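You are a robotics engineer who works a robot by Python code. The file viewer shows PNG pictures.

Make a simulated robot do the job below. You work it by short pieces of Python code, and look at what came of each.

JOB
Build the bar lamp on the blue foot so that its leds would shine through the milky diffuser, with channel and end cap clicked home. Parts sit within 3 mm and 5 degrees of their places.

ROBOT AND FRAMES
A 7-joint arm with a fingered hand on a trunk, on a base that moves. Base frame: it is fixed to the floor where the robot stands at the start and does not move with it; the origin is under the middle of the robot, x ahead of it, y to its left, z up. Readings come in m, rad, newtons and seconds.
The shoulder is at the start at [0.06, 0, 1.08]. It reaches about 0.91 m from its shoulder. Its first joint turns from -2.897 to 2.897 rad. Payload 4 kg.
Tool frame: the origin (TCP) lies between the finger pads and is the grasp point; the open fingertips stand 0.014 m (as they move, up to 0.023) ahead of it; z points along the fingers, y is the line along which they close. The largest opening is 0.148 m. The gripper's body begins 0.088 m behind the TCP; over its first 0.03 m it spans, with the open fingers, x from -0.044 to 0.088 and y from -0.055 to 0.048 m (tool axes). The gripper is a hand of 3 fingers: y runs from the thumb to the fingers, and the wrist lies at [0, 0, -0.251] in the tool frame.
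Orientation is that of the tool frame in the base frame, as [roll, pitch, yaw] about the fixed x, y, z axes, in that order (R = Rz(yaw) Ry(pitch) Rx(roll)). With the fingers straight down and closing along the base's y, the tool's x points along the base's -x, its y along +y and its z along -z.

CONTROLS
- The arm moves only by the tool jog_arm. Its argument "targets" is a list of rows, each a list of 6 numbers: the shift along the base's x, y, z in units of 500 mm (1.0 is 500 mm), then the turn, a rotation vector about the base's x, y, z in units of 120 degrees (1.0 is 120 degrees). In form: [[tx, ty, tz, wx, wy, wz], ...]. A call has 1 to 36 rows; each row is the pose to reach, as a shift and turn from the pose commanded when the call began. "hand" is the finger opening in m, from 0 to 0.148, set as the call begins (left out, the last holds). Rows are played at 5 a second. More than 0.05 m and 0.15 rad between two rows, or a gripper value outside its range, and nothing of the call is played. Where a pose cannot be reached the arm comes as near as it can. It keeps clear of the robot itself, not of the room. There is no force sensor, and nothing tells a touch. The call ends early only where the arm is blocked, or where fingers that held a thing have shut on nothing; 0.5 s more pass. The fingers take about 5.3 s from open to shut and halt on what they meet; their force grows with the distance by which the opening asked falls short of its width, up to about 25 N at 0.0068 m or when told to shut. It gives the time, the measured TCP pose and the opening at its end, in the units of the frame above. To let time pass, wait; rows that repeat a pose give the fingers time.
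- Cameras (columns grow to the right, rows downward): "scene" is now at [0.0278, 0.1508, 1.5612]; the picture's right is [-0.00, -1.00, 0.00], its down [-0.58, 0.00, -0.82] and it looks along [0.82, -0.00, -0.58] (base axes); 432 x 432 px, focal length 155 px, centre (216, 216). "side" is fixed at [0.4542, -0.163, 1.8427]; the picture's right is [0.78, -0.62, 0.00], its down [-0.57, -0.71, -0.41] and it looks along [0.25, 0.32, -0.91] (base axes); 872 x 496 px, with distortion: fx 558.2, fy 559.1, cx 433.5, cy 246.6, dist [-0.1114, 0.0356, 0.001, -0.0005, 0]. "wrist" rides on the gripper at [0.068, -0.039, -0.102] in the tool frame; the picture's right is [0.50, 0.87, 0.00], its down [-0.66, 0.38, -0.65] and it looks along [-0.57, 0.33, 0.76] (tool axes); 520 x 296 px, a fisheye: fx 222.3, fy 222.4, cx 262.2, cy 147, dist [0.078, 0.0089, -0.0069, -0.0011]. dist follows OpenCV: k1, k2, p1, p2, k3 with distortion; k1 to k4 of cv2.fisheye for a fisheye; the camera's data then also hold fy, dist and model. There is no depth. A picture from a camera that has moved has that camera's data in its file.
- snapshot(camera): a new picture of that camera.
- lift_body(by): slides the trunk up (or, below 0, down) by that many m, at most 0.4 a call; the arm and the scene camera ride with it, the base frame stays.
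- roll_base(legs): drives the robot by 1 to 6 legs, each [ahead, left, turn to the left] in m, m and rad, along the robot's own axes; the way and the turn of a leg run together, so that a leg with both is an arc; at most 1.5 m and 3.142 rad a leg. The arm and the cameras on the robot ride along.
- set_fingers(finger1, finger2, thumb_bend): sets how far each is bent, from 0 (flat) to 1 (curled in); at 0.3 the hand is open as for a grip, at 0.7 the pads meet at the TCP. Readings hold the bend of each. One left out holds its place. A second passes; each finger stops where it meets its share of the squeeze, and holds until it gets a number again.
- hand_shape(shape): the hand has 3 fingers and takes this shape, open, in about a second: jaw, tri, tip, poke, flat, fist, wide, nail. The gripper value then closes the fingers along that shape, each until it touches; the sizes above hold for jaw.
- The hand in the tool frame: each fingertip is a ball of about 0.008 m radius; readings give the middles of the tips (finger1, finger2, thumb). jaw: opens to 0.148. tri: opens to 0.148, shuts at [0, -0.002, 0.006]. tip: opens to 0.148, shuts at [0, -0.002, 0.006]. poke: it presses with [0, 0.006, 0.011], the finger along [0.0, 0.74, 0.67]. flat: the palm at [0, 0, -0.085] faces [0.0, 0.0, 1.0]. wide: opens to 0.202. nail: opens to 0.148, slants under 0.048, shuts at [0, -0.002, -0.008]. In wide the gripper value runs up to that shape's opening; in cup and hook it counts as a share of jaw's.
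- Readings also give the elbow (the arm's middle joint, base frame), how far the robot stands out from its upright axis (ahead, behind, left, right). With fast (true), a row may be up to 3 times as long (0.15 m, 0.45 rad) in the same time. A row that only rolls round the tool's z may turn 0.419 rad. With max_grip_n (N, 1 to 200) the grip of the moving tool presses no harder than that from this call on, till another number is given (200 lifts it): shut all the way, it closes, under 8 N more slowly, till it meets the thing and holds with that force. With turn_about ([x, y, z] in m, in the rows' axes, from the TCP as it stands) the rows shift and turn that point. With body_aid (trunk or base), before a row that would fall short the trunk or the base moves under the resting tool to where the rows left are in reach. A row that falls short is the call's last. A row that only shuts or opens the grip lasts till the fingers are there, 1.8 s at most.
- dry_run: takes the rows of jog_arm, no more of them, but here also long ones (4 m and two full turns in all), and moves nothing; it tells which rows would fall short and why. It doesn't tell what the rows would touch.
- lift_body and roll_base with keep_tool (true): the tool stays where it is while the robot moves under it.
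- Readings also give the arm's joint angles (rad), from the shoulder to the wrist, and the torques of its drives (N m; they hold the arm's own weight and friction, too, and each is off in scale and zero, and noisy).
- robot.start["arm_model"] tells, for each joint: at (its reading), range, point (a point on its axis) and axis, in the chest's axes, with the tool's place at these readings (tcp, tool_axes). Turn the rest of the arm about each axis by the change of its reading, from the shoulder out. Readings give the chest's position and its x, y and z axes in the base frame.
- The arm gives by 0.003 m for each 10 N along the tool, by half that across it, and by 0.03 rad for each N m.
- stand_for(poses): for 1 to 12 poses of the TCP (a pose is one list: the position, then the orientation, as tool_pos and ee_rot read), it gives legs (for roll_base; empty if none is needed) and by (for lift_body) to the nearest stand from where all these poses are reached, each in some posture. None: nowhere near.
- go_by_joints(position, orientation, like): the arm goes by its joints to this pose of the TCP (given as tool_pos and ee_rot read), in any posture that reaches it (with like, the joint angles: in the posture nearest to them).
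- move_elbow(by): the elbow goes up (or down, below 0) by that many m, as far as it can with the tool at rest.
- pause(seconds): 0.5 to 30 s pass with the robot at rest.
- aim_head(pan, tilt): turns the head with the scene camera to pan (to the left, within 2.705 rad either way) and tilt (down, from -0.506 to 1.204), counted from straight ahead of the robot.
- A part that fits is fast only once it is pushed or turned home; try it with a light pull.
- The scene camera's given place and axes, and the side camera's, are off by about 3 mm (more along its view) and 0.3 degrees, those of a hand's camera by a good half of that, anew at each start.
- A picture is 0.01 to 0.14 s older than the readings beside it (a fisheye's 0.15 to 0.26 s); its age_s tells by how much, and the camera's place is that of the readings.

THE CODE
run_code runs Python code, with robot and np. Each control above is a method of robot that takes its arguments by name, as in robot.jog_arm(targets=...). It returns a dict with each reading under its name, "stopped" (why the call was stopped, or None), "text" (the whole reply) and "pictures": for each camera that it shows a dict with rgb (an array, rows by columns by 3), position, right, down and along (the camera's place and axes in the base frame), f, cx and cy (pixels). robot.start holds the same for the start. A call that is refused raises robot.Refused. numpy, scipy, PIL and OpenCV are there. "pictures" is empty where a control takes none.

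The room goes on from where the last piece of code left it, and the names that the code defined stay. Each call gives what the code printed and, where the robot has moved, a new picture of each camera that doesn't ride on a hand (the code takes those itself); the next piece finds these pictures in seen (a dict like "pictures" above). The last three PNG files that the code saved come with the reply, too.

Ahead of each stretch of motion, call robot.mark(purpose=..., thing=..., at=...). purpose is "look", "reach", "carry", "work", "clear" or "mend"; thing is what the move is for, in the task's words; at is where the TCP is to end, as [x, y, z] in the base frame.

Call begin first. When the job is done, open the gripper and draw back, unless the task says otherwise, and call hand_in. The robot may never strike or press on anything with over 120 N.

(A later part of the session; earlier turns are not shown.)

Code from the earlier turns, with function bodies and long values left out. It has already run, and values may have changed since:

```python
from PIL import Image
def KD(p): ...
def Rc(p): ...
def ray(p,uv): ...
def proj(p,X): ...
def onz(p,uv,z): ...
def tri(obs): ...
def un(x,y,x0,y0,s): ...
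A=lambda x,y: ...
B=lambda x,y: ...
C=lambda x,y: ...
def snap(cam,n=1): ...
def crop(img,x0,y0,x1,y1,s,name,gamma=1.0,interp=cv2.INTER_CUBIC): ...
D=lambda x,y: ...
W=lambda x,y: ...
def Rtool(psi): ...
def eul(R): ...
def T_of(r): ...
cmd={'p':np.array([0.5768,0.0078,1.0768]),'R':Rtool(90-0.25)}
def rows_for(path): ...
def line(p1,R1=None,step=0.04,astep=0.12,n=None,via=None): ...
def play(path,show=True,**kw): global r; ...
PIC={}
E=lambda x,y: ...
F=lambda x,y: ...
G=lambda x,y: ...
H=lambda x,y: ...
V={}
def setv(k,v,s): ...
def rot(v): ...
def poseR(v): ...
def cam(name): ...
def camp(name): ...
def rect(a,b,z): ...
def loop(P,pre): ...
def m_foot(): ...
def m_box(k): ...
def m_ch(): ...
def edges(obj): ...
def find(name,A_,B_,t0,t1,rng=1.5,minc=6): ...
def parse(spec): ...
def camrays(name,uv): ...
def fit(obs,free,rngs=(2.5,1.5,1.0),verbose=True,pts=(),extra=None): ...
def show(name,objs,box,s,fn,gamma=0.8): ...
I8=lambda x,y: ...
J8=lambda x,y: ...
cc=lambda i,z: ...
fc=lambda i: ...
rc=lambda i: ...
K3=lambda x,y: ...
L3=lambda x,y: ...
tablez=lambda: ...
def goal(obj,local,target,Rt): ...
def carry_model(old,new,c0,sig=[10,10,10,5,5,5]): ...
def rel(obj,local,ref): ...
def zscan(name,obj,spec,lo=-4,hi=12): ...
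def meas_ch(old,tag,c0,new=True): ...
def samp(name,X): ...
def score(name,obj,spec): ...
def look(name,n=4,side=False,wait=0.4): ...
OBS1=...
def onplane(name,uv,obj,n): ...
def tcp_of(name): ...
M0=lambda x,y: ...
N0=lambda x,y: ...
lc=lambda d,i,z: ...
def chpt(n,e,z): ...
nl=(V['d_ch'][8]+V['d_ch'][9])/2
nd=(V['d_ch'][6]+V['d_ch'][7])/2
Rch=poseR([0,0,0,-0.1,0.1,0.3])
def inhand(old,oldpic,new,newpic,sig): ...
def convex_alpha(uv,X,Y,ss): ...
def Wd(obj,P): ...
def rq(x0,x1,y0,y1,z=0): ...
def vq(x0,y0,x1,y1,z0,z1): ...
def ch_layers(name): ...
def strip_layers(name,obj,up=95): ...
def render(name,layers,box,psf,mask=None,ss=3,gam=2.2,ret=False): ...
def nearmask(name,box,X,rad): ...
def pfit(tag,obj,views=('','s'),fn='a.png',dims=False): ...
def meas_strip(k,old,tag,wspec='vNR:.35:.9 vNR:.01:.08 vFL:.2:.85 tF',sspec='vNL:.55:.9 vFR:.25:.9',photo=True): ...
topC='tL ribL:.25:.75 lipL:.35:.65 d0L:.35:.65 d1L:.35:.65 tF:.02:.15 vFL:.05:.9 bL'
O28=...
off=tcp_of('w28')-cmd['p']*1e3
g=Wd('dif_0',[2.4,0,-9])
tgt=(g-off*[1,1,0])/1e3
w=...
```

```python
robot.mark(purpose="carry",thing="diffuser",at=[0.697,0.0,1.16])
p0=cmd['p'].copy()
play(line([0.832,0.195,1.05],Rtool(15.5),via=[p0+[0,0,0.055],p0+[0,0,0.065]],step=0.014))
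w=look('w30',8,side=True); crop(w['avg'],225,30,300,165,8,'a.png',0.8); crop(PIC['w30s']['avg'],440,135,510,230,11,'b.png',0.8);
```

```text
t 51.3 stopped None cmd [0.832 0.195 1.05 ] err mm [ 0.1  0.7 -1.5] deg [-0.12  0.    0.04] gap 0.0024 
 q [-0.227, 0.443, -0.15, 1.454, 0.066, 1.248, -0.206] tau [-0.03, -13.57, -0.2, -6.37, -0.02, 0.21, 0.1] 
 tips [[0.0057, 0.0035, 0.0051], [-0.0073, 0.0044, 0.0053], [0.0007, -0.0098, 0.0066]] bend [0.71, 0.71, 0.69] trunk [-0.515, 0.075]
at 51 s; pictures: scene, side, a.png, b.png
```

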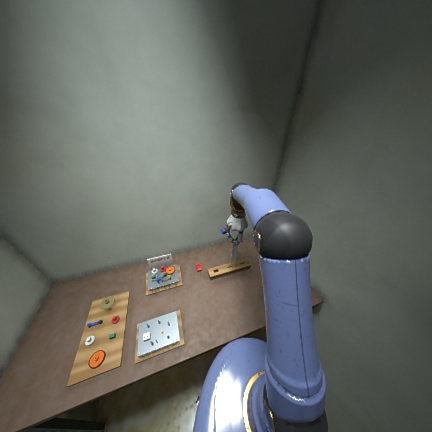

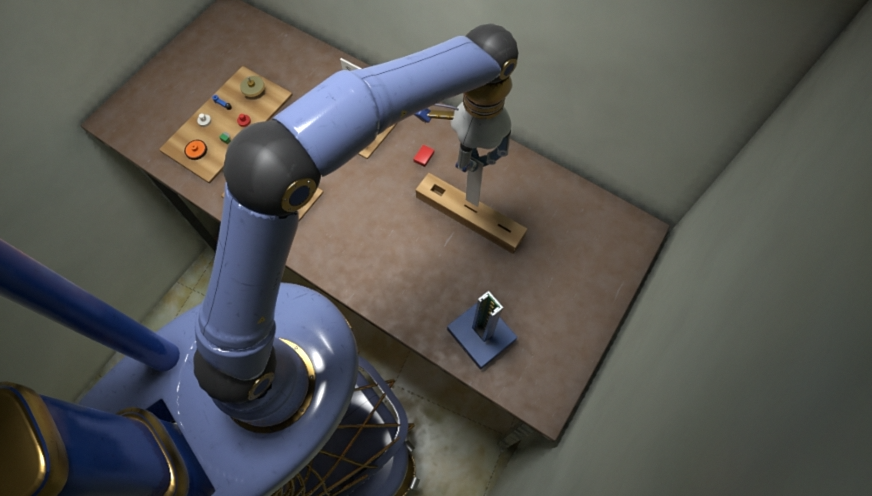

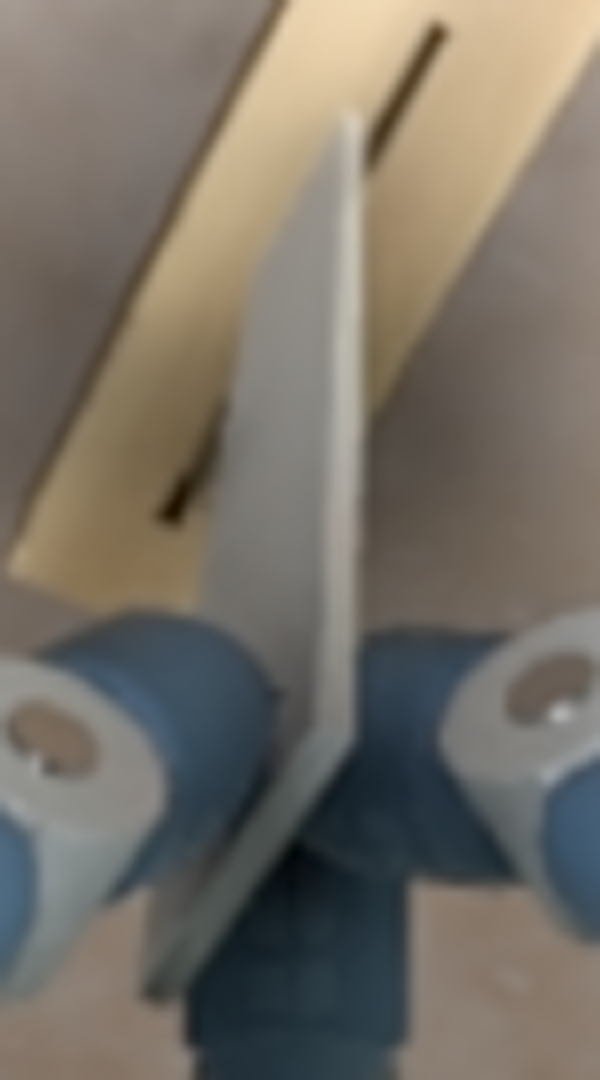

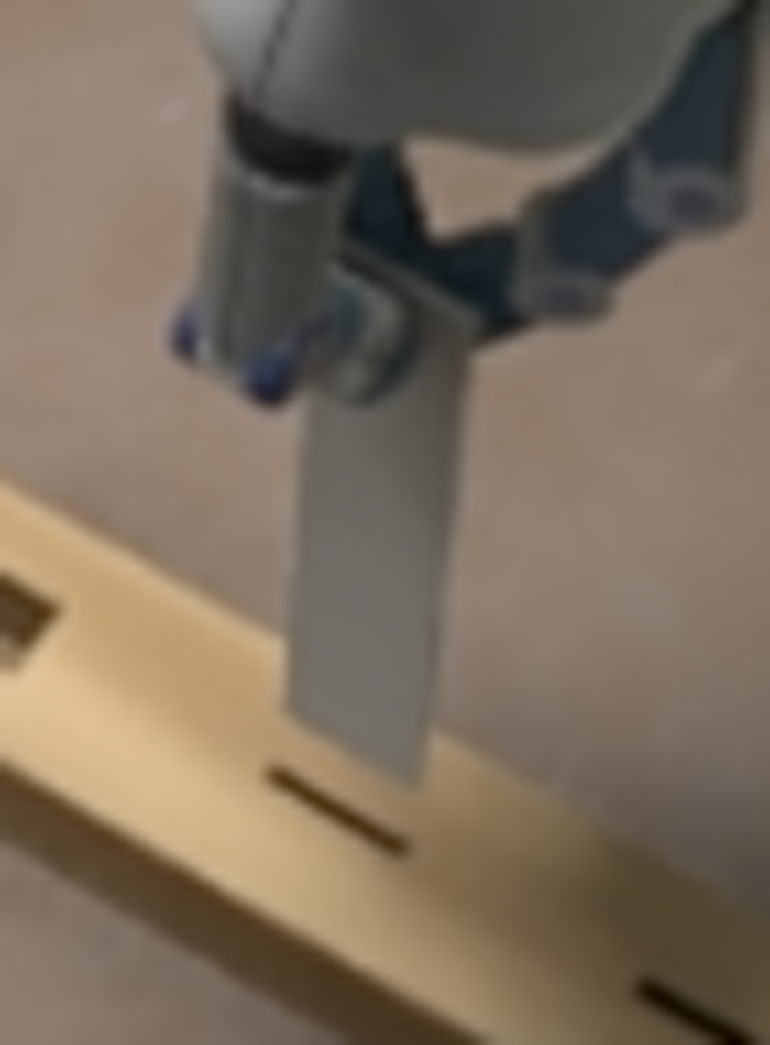

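```python
carry_model('dif_0','dif_30',PIC['w29']['cmd'],[5,5,1,5,5,5])
bg30=[('w30','rack','tN:.03:.75 tR:.6:.95 tF:.25:.6'),('w30','foot','tL tN tF:.05:.6')]
fit(bg30,['c_w30'],rngs=(2,1),verbose=2)
N1=lambda x,y:un(x,y,440,135,11)
setv('d_dif',[1.53,14,163],[.05,.1,3])
fit([],['dif_30','d_dif'],rngs=(1,),pts=[('w30','dif_30',lc('d_dif',0,0),M0(354,745)),('w30','dif_30',lc('d_dif',2,0),M0(138,992)),('w30','dif_30',lc('d_dif',3,1),M0(345,108)),('w30','dif_30',lc('d_dif',2,1),M0(256,270)),('w30s','dif_30',lc('d_dif',3,1),N1(281,710)),('w30s','dif_30',lc('d_dif',2,1),N1(414,793))])
fit(bg30+[('w30','dif_30','vNR:.4:.95 vNR:.01:.08 vFL:.03:.95 vNL:.05:.9 bN tF'),('w30s','dif_30','vNL:.4:.95 vFR:.15:.95 bN tF:.35:.9')],['dif_30','d_dif','c_w30'],rngs=(1.5,1),verbose=2)
show('w30',[('dif_30',''),('rack','tN tR tF')],(225,30,300,165),8,'a.png'); show('w30s',[('dif_30',''),('rack','tN tR tF')],(440,135,510,230),11,'b.png')
print(tcp_of('w30')-cmd['p']*1e3,tcp_of('w20')-PIC['w20']['cmd']['p']*1e3)
for n in('w21','w22','w23','w24','w25'): print(n,tcp_of(n)-PIC[n]['cmd']['p']*1e3)
```

```text
c_w30 [ 1.64 -0.3   1.47  0.04  0.28 -0.11] +- [0.57 0.61 0.61 0.11 0.09 0.07]

  w30 rack: tN -0.05/0.12  tR -0.11/0.18  tF -0.05/0.10  
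  w30 foot: tL -0.06/0.06  tN -0.02/0.05  tF -0.00/0.06  
dif_30 [ 829.22  195.84 1051.53    1.07   -2.32   17.22] +- [0.44 0.45 0.75 0.19 0.19 0.62]
d_dif [  1.53  13.96 164.84] +- [0.05 0.09 1.24]
dif_30 [ 829.11  195.38 1051.46    0.86   -2.46   16.41] +- [0.31 0.34 0.54 0.15 0.12 0.22]
d_dif [  1.49  14.06 164.7 ] +- [0.04 0.08 0.81]
c_w30 [ 1.26 -0.02  1.54  0.07  0.32 -0.06] +- [0.47 0.45 0.52 0.08 0.08 0.06]

  w30 rack: tN -0.05/0.12  tR -0.19/0.19  tF -0.05/0.09  
  w30 foot: tL -0.05/0.05  tN +0.00/0.05  tF -0.00/0.06  
  w30 dif_30: vNR -0.04/0.18  vNR +0.00/0.18  vFL -0.05/0.20  vNL +0.15/0.14  bN -0.03/0.22  tF +0.00/0.12  
  w30s dif_30: vNL -0.00/0.18  vFR -0.03/0.13  bN -0.02/0.11  tF +0.05/0.06  
[-0.1505  1.7956 -1.8783] [-0.5804  1.1036 -0.1805]
w21 [1.3635 0.4017 1.671 ]
w22 [0.8578 0.402  1.8699]
w23 [0.992  0.7711 2.9419]
w24 [0.2747 0.4535 2.3057]
w25 [0.239  0.6544 3.7649]
at 51 s; pictures: a.png, b.png
```

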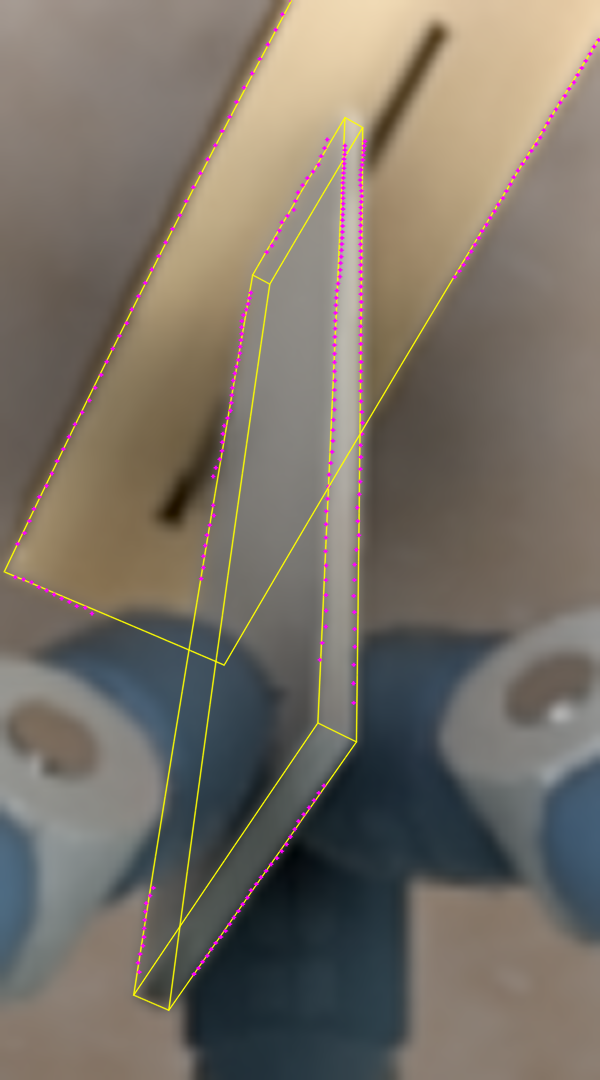

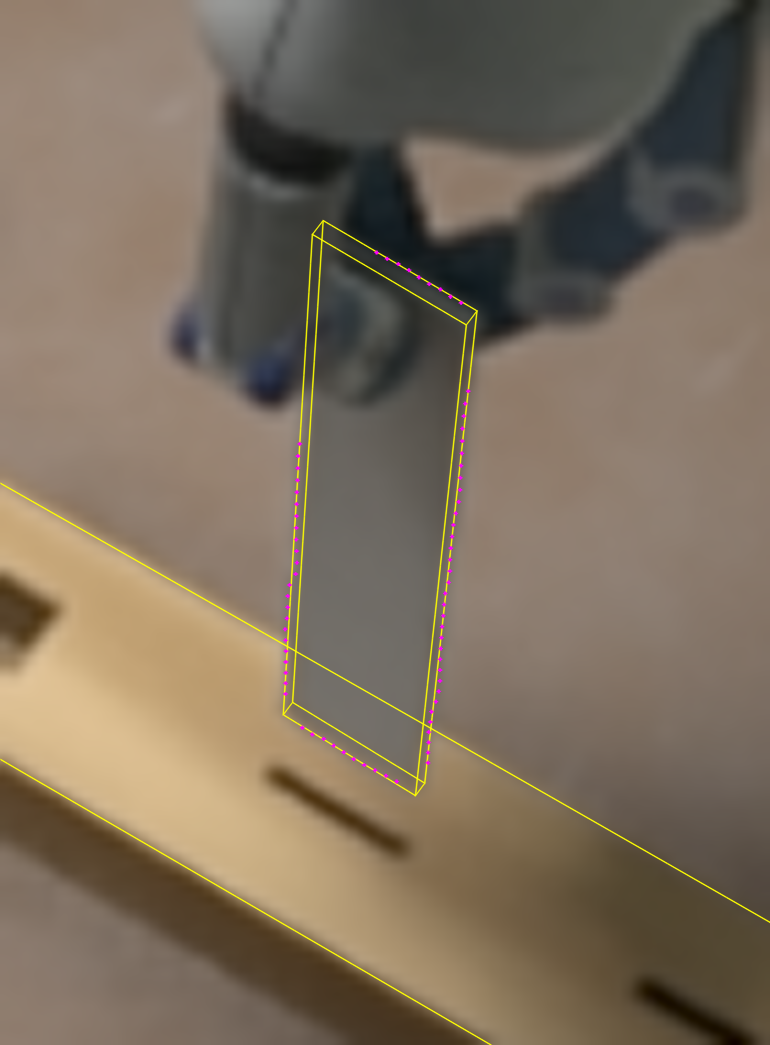

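```python
Ld=V['d_dif'][2]
c0=dict(cmd); p,R=goal('dif_30',[0,0,-Ld],chpt(nd-1.0,0.3,4),Rch); print(p)
path=line(p,R,via=[[0.81,0.17,1.19],[0.74,0.07,1.2],p+[0.004,0.006,0.025]],step=0.028)
d=robot.dry_run(targets=rows_for(path))['text']; print(d)
if d.startswith('every'):
    robot.mark(purpose="carry",thing="diffuser",at=[float(v) for v in p])
    play(path)
    w=look('w31',8,side=True)
    crop(w['avg'],215,0,315,165,6,'a.png',0.8); crop(PIC['w31s']['avg'],465,265,525,335,14,'b.png',0.8); crop(w['avg'],246,32,298,80,20,'c.png',0.8);
```

```text
[ 0.6956 -0.0002  1.1609]
every row is in reach
fingertips at the last pose, as now bent (base frame): [[0.698, 0.006, 1.156], [0.699, -0.006, 1.156], [0.685, 0.0, 1.156]]
t 54.4 stopped None cmd [ 0.6956 -0.0002  1.1609] err mm [-1.1  1.3 -0.2] deg [ 0.1  -0.03 -0.01] gap 0.0025 
 q [0.045, 0.094, -0.339, 1.593, 0.01, 1.503, -0.377] tau [-0.32, -8.89, -0.05, -6.52, -0.11, 0.23, 0.11] 
 tips [[0.0057, 0.0035, 0.0051], [-0.0061, 0.0025, 0.0051], [0.0007, -0.0098, 0.0066]] bend [0.71, 0.71, 0.69] trunk [-0.515, 0.075]
at 54 s; pictures: scene, side, a.png, b.png, c.png
```

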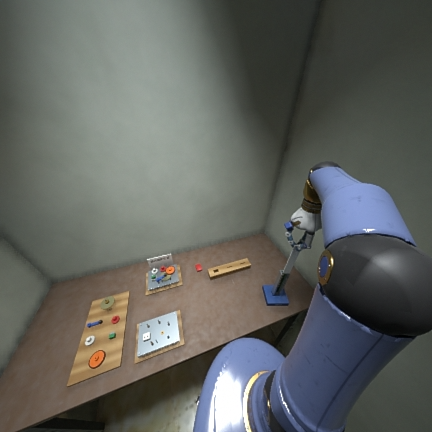

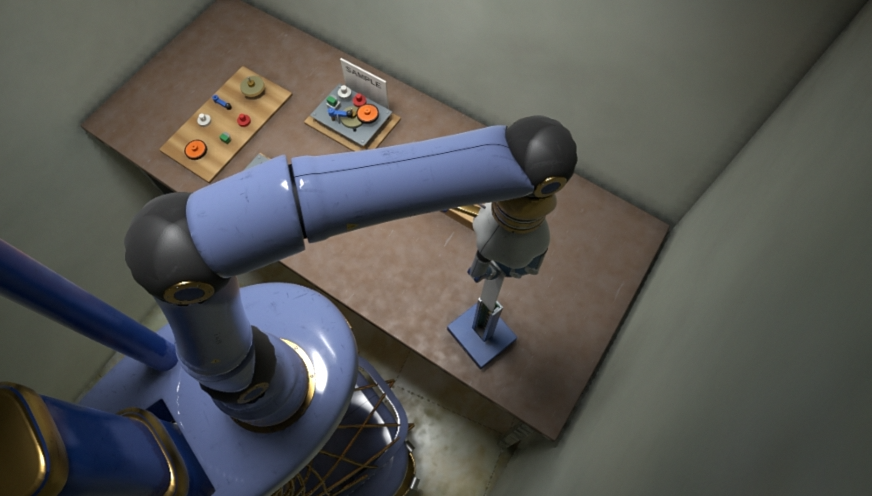

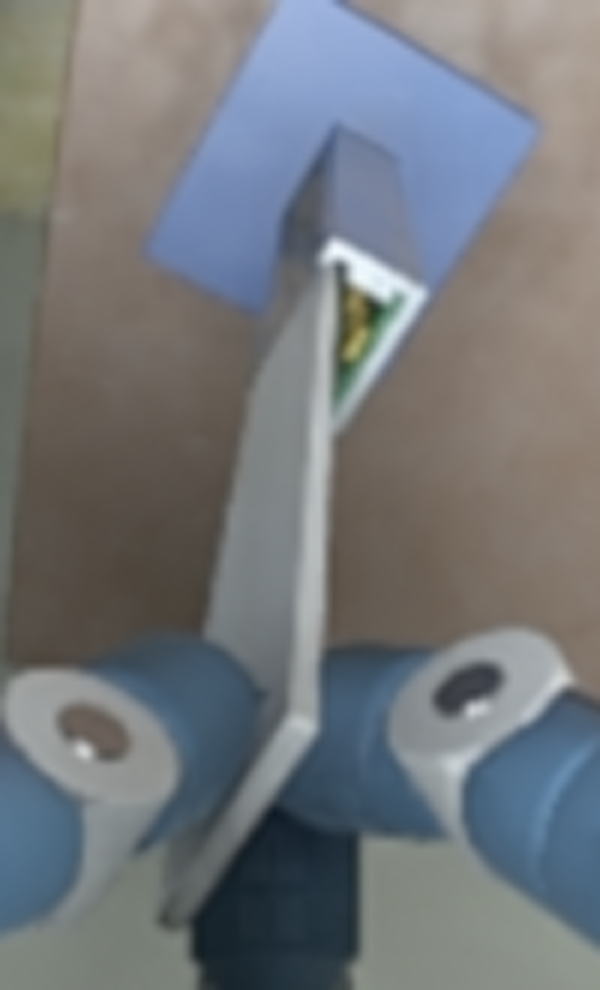

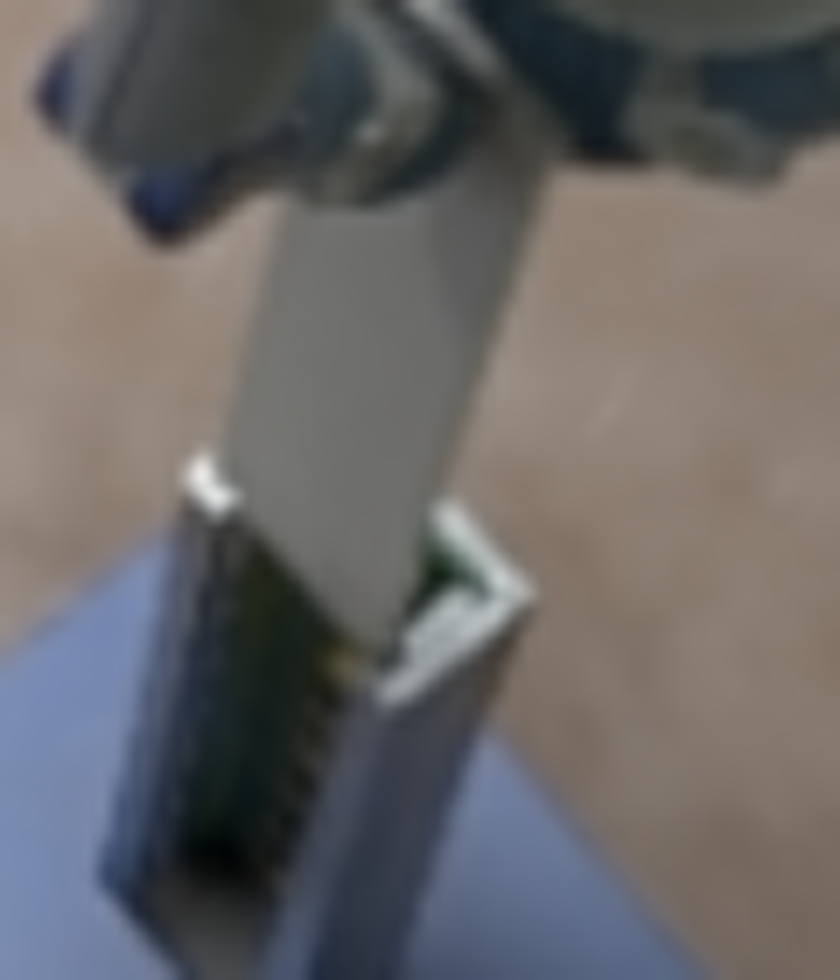

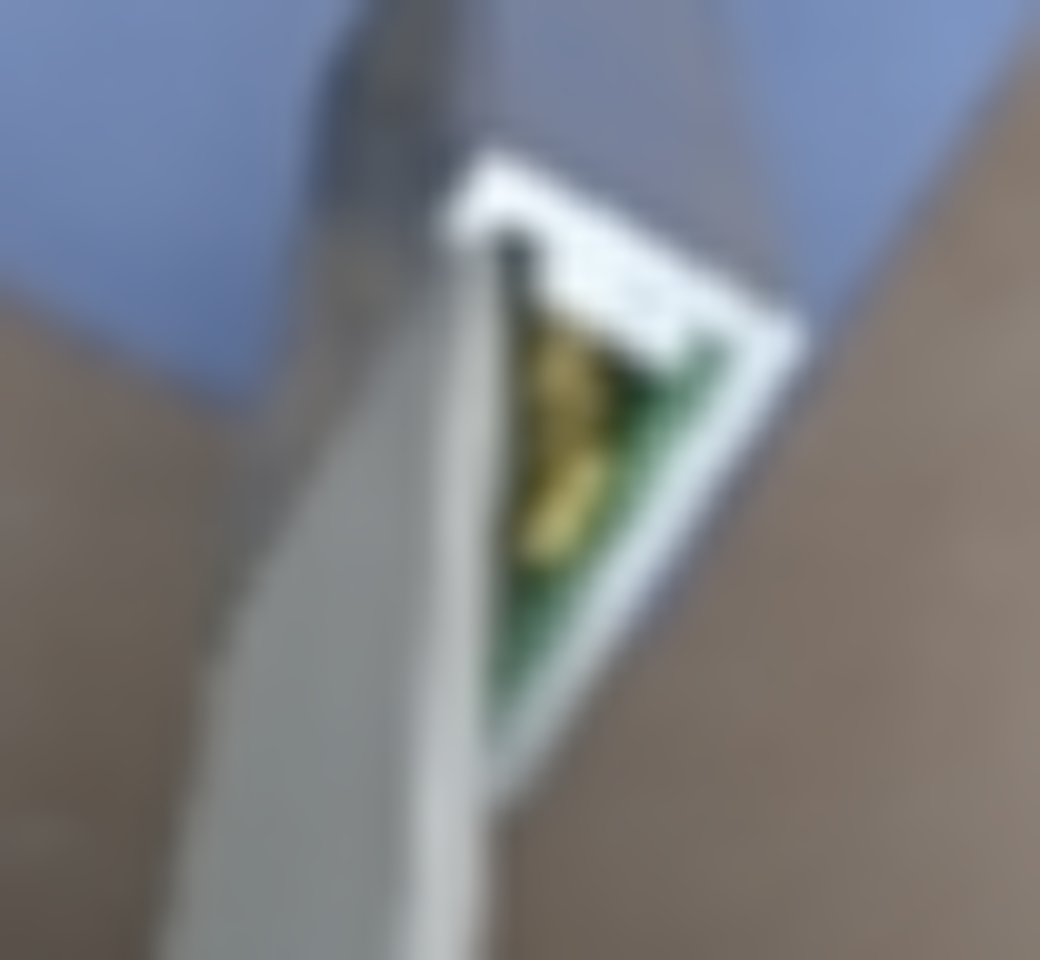

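```python
setv('led_F',[*chpt(nl,0,-1.5),*V['ch_F'][3:]],[1,1,3,.2,.2,1])
_chl=ch_layers
def ch_layers(name):
    L=_chl(name); a,b,h=V['d_led']; ex=[([Wd('led_F',vq(-a,-b,-a,b,0,-60))],0)]
    for i in range(4): ex.append(([Wd('led_F',q) for q in(vq(-a-1.5,-3,-a-1.5,3,-6-17.9*i,-12-17.9*i),rq(-a-1.5,-a,-3,3,-6-17.9*i))],0))
    ex.append(([Wd('led_F',rq(-a,a,-b,b))],0))
    return L[:4]+ex+L[4:]
topB='tL ribL:.25:.75 lipL:.55:.8 tF:.05:.85 l1:.15:.8'
footA='tN:.05:.8 tR:.45:.95 tF:.03:.55 tL:.3:.95'
wspecD='vNR:.4:.95 vNR:.01:.08 vFL:.03:.9 vNL:.05:.85 bN:.2:.9 tF'; sspecD='vNL:.5:.9 vFR:.15:.7 bN:.15:.8 tF:.35:.9'
def meas_dif(old,tag,new=True,photo=True):
    w=look('w'+tag,8,side=True) if new else PIC['w'+tag]; o='dif_'+tag
    fit([('w'+tag,'foot',footA),('w'+tag,'ch_F',topB)],['c_w'+tag],rngs=(1.5,1),verbose=0)
    inhand('dif_'+old,'w'+old,o,'w'+tag,[.5,.5,.5,1,1,1]); print('by hand',rel(o,[0,0,-Ld],'ch_F'),'tcp off',tcp_of('w'+tag)-cmd['p']*1e3)
    fit([('w'+tag,o,wspecD)],[o],rngs=(1.5,1),verbose=0); print('wrist edges',rel(o,[0,0,-Ld],'ch_F'))
    fit([('w'+tag,o,wspecD),('w'+tag+'s',o,sspecD)],[o],rngs=(1.5,1),verbose=2); print('edges',rel(o,[0,0,-Ld],'ch_F'))
    if photo: pfit(tag,o,('',)); pfit(tag,o,('s',)); pfit(tag,o,('','s'),'a.png')
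    a=crop(PIC['w'+old]['avg'],240,25,290,160,8,None,.8); b=crop(w['avg'],240,25,290,160,8,None,.8); Image.fromarray(np.hstack([a,b,np.clip(128+2*(a.astype(int)-b),0,255).astype(np.uint8)])).save('c.png')
    show('w'+tag,[(o,''),('ch_F','')],(246,32,298,80),20,'b.png')
meas_dif('30','31',new=False)
```

```text
by hand (array([-9.97, -1.  ,  8.32]), array([ 0.07,  0.17, -0.53])) tcp off [-0.3259  0.4075  2.6175]
wrist edges (array([-9.73,  0.33,  8.05]), array([ 0.53, -0.2 , -0.26]))
dif_31 [ 690.72   -0.34 1166.57    0.3    -0.03    0.26] +- [0.07 0.19 0.25 0.12 0.04 0.18]

  w31 dif_31: vNR -0.09/0.14  vNR +0.16/0.30  vFL -0.05/0.24  vNL +0.05/0.18  bN -0.04/0.11  tF -0.05/0.10  
  w31s dif_31: vNL -0.00/0.08  vFR +0.05/0.08  bN +0.03/0.08  tF +0.12/0.06  
edges (array([-9.69,  0.17,  8.12]), array([ 0.42, -0.22, -0.28]))
('',) tip (array([-7.48, -4.93,  8.18]), array([-1.34, -1.01, -1.51])) x [ 2.26 -5.07 -1.23  0.    0.    0.   -0.   -0.07  0.59 -0.37  0.14  0.04 -0.1 ] cost 341.6
('s',) tip (array([-9.05,  0.63,  8.13]), array([ 0.57, -0.46,  1.47])) x [ 0.63  0.47  1.75 -0.   -0.    0.   -0.   -0.13 -0.18 -0.23 -0.08 -0.4  -0.63] cost 114.0
('', 's') tip (array([-9.48, -0.02,  8.12]), array([ 0.35, -0.3 ,  0.02])) x [ 0.22 -0.18  0.3   0.    0.    0.   -0.   -0.03  0.28 -0.18  0.04 -0.19  0.4   0.04  0.03 -0.06 -0.08 -0.45 -0.77] cost 649.9
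at 54 s; pictures: a.png, c.png, b.png
```

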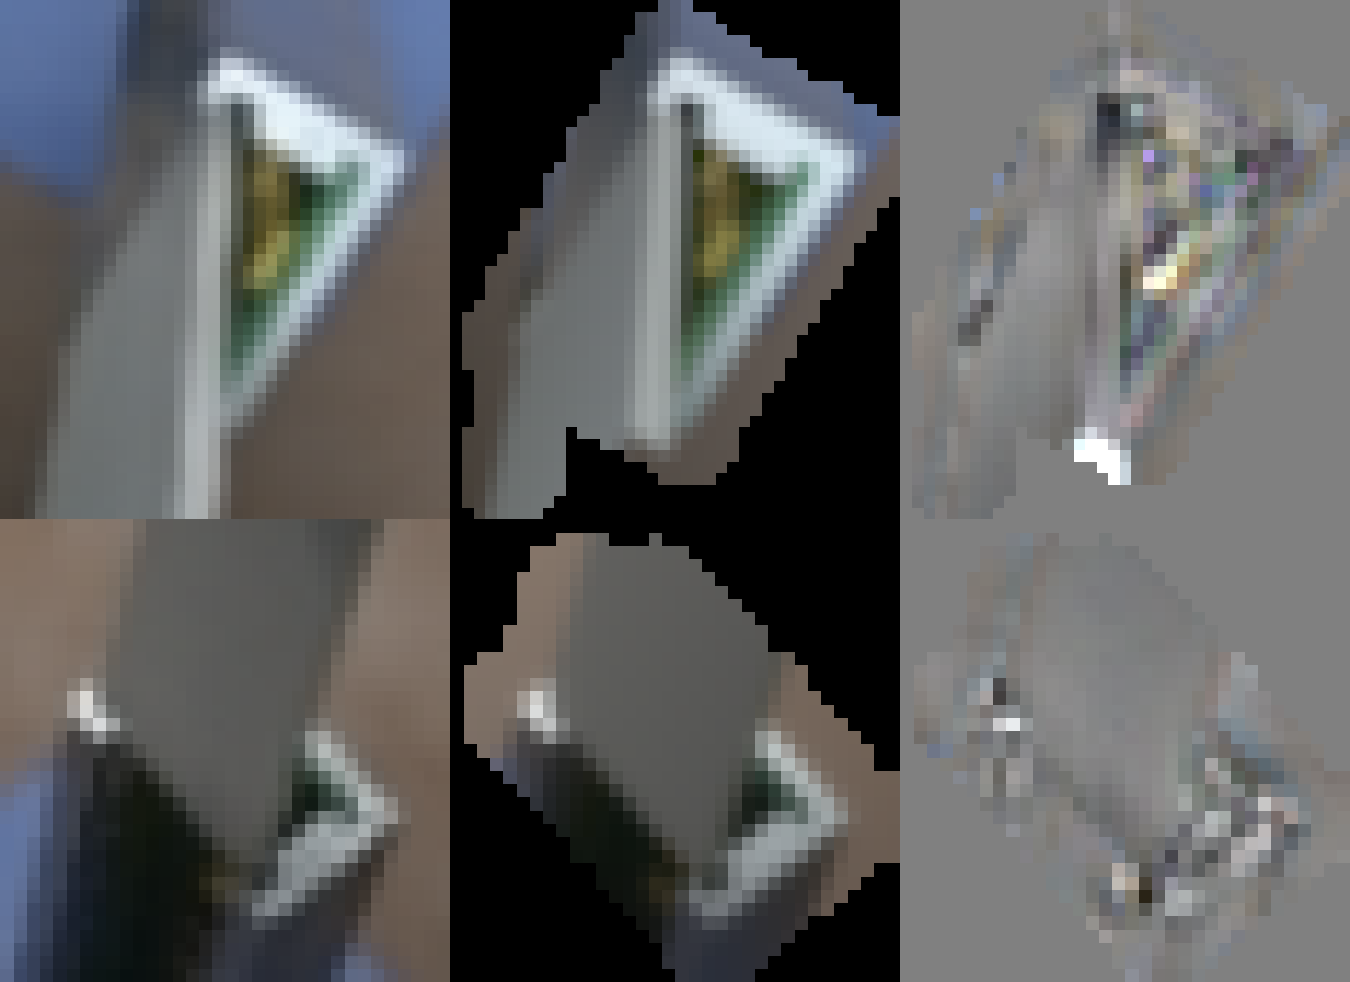

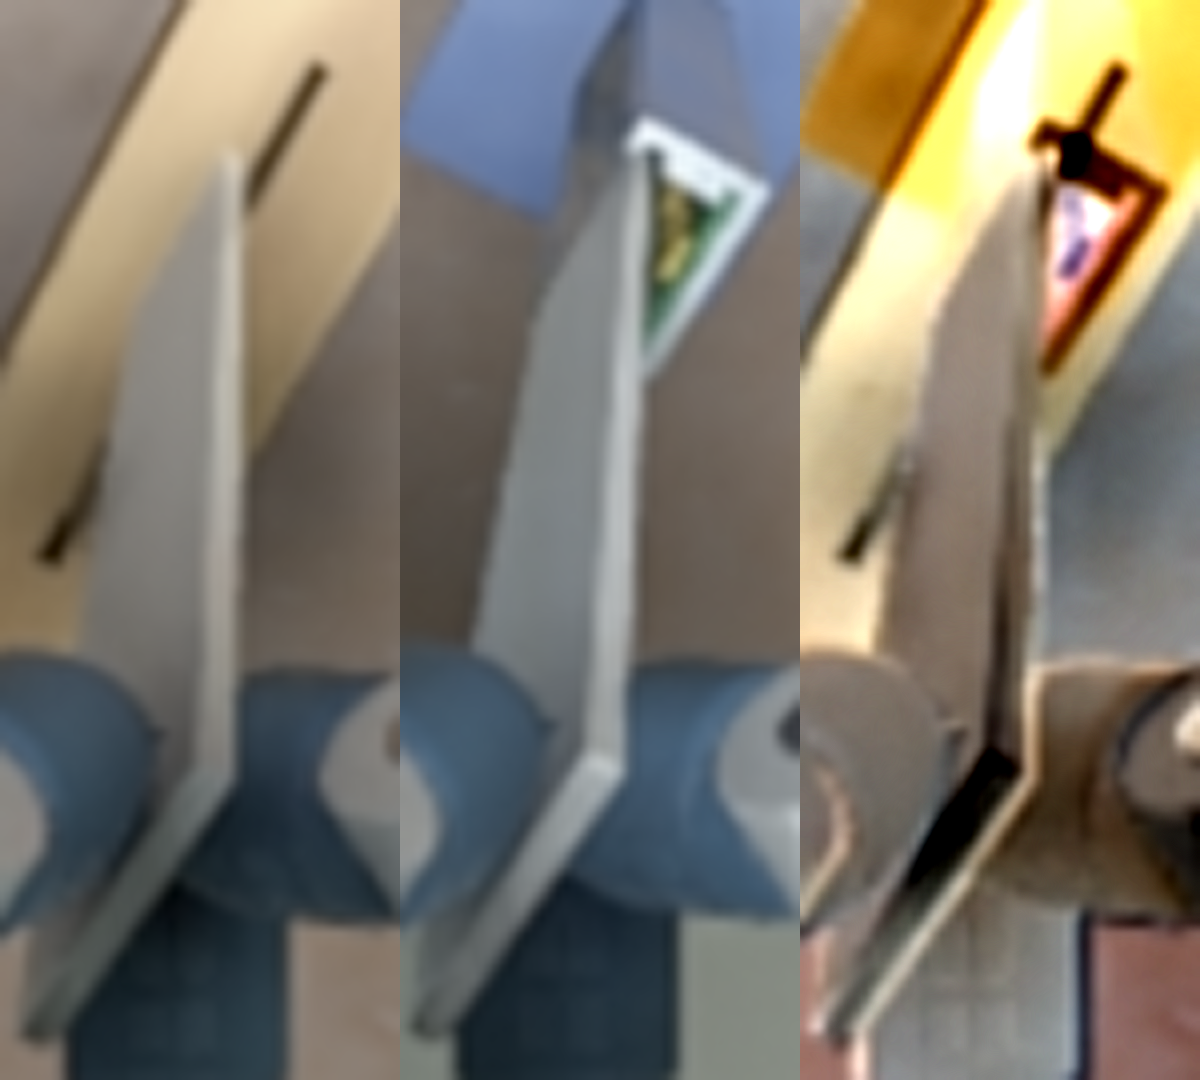

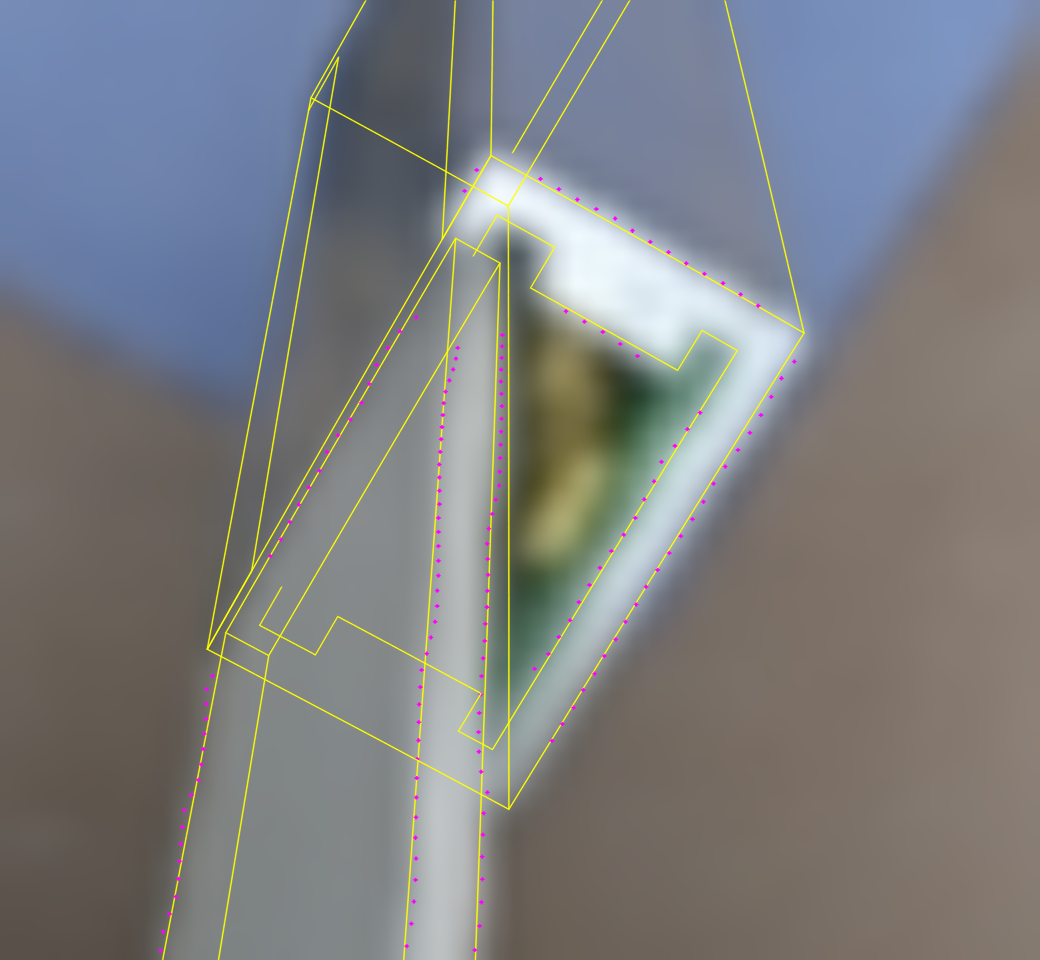

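```python
strip_layers.__defaults__=(125,)
p,R=goal('dif_31',[0,0,-Ld],chpt(nd-0.1,0.05,3.0),poseR([0,0,0,0.15,0.05,0.35])); print(p)
play(line(p,R,n=2))
meas_dif('31','32')
```

```text
[0.6986 0.0001 1.1557]
t 55.3 stopped None cmd [0.6986 0.0001 1.1557] err mm [-1.6  0.4  1.1] deg [ 0.25  0.01 -0.1 ] gap 0.0025 
 q [0.045, 0.105, -0.339, 1.599, 0.014, 1.489, -0.377] tau [-0.1, -9.0, -0.11, -6.26, -0.04, 0.13, 0.08] 
 tips [[0.0057, 0.0035, 0.0051], [-0.0061, 0.0025, 0.0051], [0.0007, -0.0098, 0.0066]] bend [0.71, 0.71, 0.69] trunk [-0.515, 0.075]
by hand (array([-6.96,  0.23,  3.07]), array([ 0.36, -0.19, -0.34])) tcp off [-0.402   0.2431  2.7785]
wrist edges (array([-7.28,  1.35,  3.12]), array([ 0.79, -0.09, -0.5 ]))
dif_32 [ 693.59   -0.4  1161.32    0.37    0.03   -0.14] +- [0.08 0.2  0.26 0.13 0.04 0.17]

  w32 dif_32: vNR -0.04/0.16  vNR +0.03/0.21  vFL +0.05/0.27  vNL +0.07/0.19  bN -0.23/0.18  tF +0.04/0.11  
  w32s dif_32: vNL -0.05/0.16  vFR -0.03/0.11  bN +0.23/0.24  tF -0.13/0.33  
edges (array([-6.96,  0.29,  2.88]), array([ 0.49, -0.17, -0.67]))
('',) tip (array([-6.88,  0.81,  2.88]), array([ 0.67, -0.19, -0.57])) x [ 0.08  0.52  0.1   0.    0.    0.   -0.   -0.03  0.46 -0.22  0.24  0.52 -0.23] cost 189.9
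('s',) tip (array([-6.03,  1.37,  2.89]), array([ 0.87, -0.49, -0.18])) x [ 0.92  1.09  0.49  0.    0.    0.   -0.   -0.2  -0.23 -0.25 -0.11 -0.38 -0.33] cost 87.4
('', 's') tip (array([-6.72,  0.77,  2.88]), array([ 0.66, -0.25, -0.36])) x [ 0.24  0.48  0.31  0.    0.    0.   -0.   -0.05  0.55 -0.26  0.24  0.49 -0.23 -0.2  -0.22 -0.23 -0.09 -0.39 -0.49] cost 295.6
at 55 s; pictures: scene, side, a.png, c.png, b.png
```

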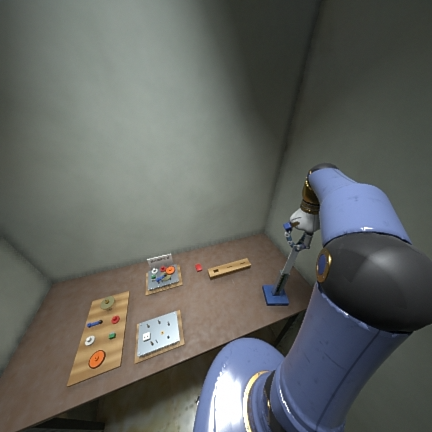

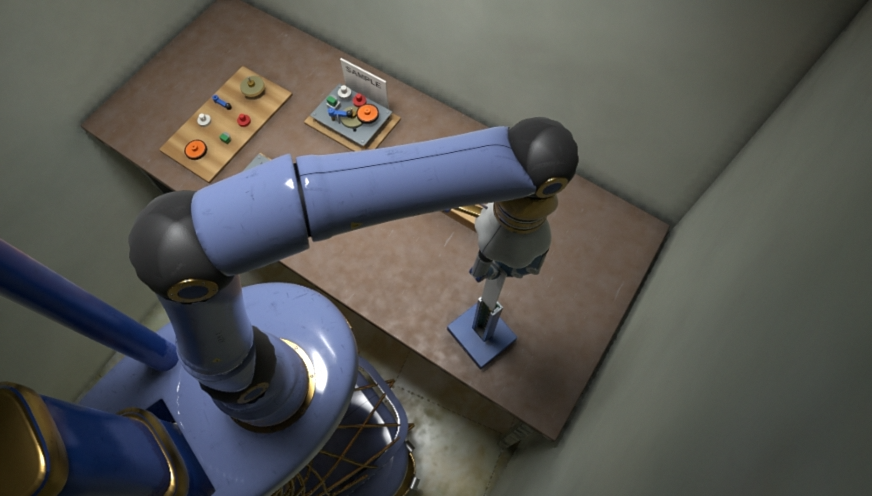

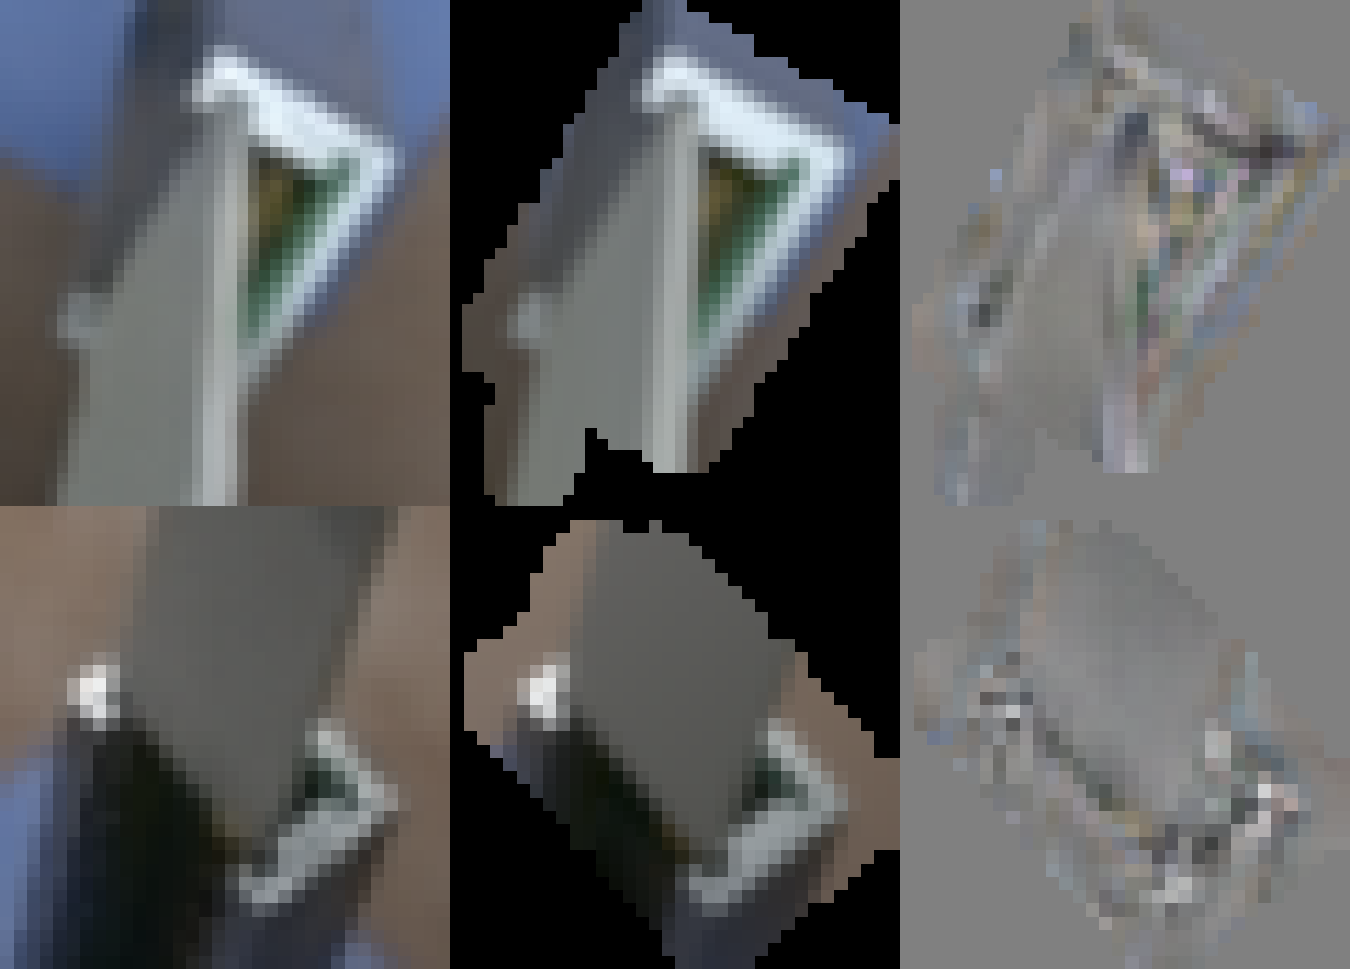

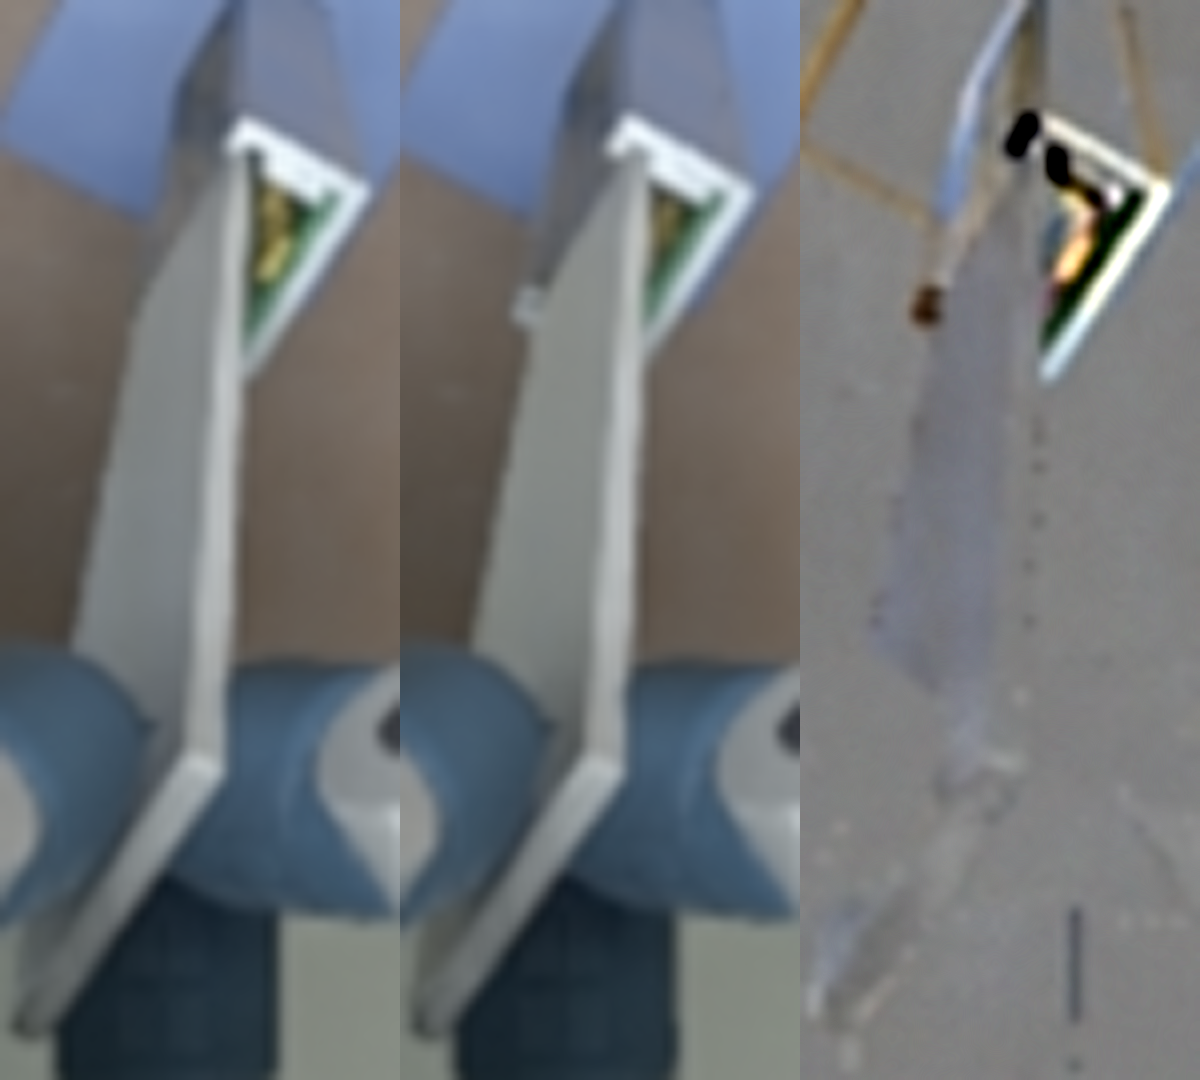

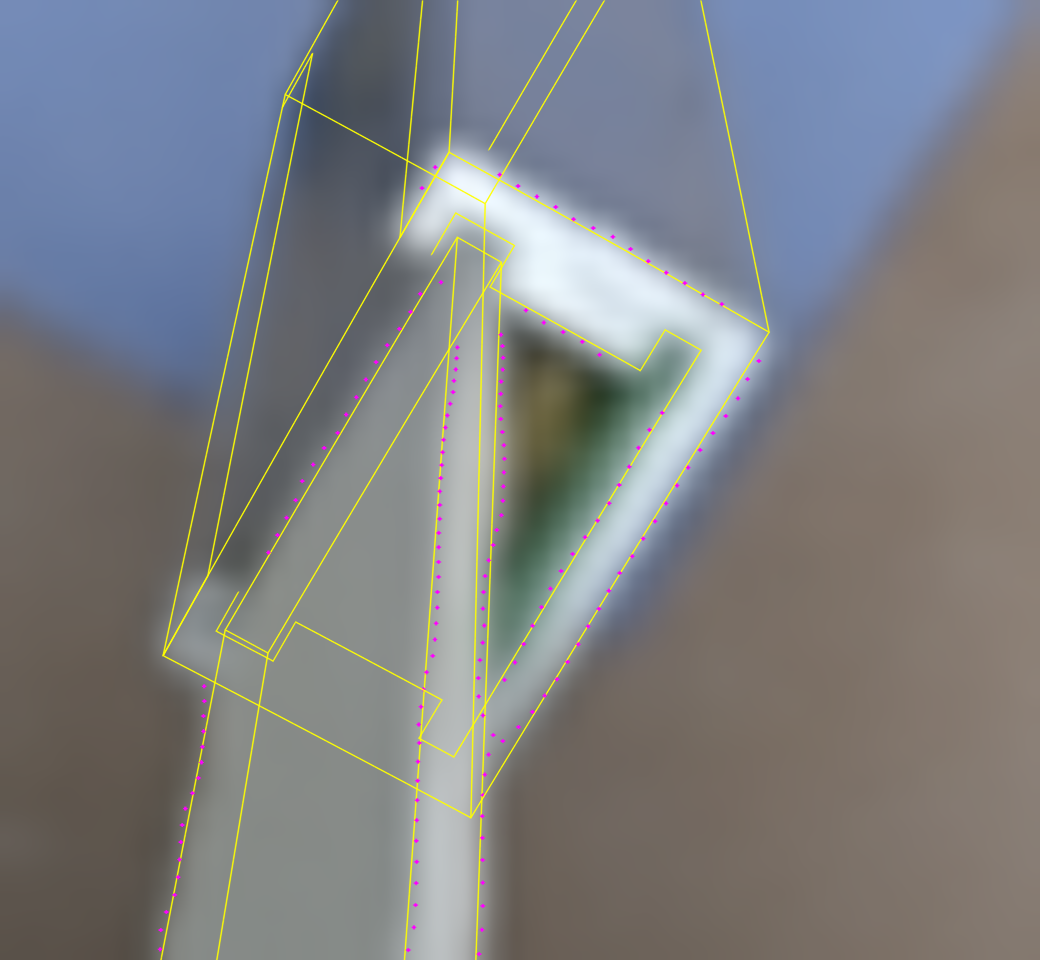

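```python
robot.mark(purpose="work",thing="diffuser",at=[0.6987,-0.0003,1.01])
play([(cmd['p']+np.array(d)/1e3,cmd['R']) for d in([0.1,-0.3,-1.0],[0.15,-0.35,-2.3],[0.2,-0.35,-3.6],[0.2,-0.35,-5],[0.2,-0.35,-6.5])])
meas_dif('32','33',photo=False)
```

```text
t 56.9 stopped None cmd [ 0.6988 -0.0003  1.1492] err mm [ 0.4 -1.3 -0.2] deg [ 0.25  0.01 -0.1 ] gap 0.0025 
 q [0.045, 0.106, -0.339, 1.616, 0.014, 1.468, -0.379] tau [-0.2, -9.44, -0.05, -6.32, -0.07, 0.23, 0.11] 
 tips [[0.0057, 0.0035, 0.0051], [-0.0061, 0.0025, 0.0051], [0.0007, -0.0098, 0.0066]] bend [0.71, 0.71, 0.69] trunk [-0.515, 0.075]
by hand (array([-5.94, -0.38, -3.6 ]), array([ 0.48, -0.2 , -0.54])) tcp off [ 0.102  -0.1088  2.7705]
wrist edges (array([-6.63,  0.23, -3.54]), array([ 0.69,  0.06, -0.68]))
dif_33 [ 694.61   -1.07 1154.62    0.37    0.23   -0.27] +- [0.08 0.19 0.25 0.12 0.04 0.18]

  w33 dif_33: vNR -0.01/0.15  vNR +0.05/0.29  vFL -0.00/0.24  vNL +0.05/0.19  bN -0.09/0.16  tF -0.10/0.11  
  w33s dif_33: vNL -0.00/0.20  vFR +0.00/0.09  bN -0.01/0.20  tF +0.28/0.18  
edges (array([-6.5 , -0.35, -3.82]), array([ 0.5 ,  0.03, -0.8 ]))
at 57 s; pictures: scene, side, c.png, b.png
```

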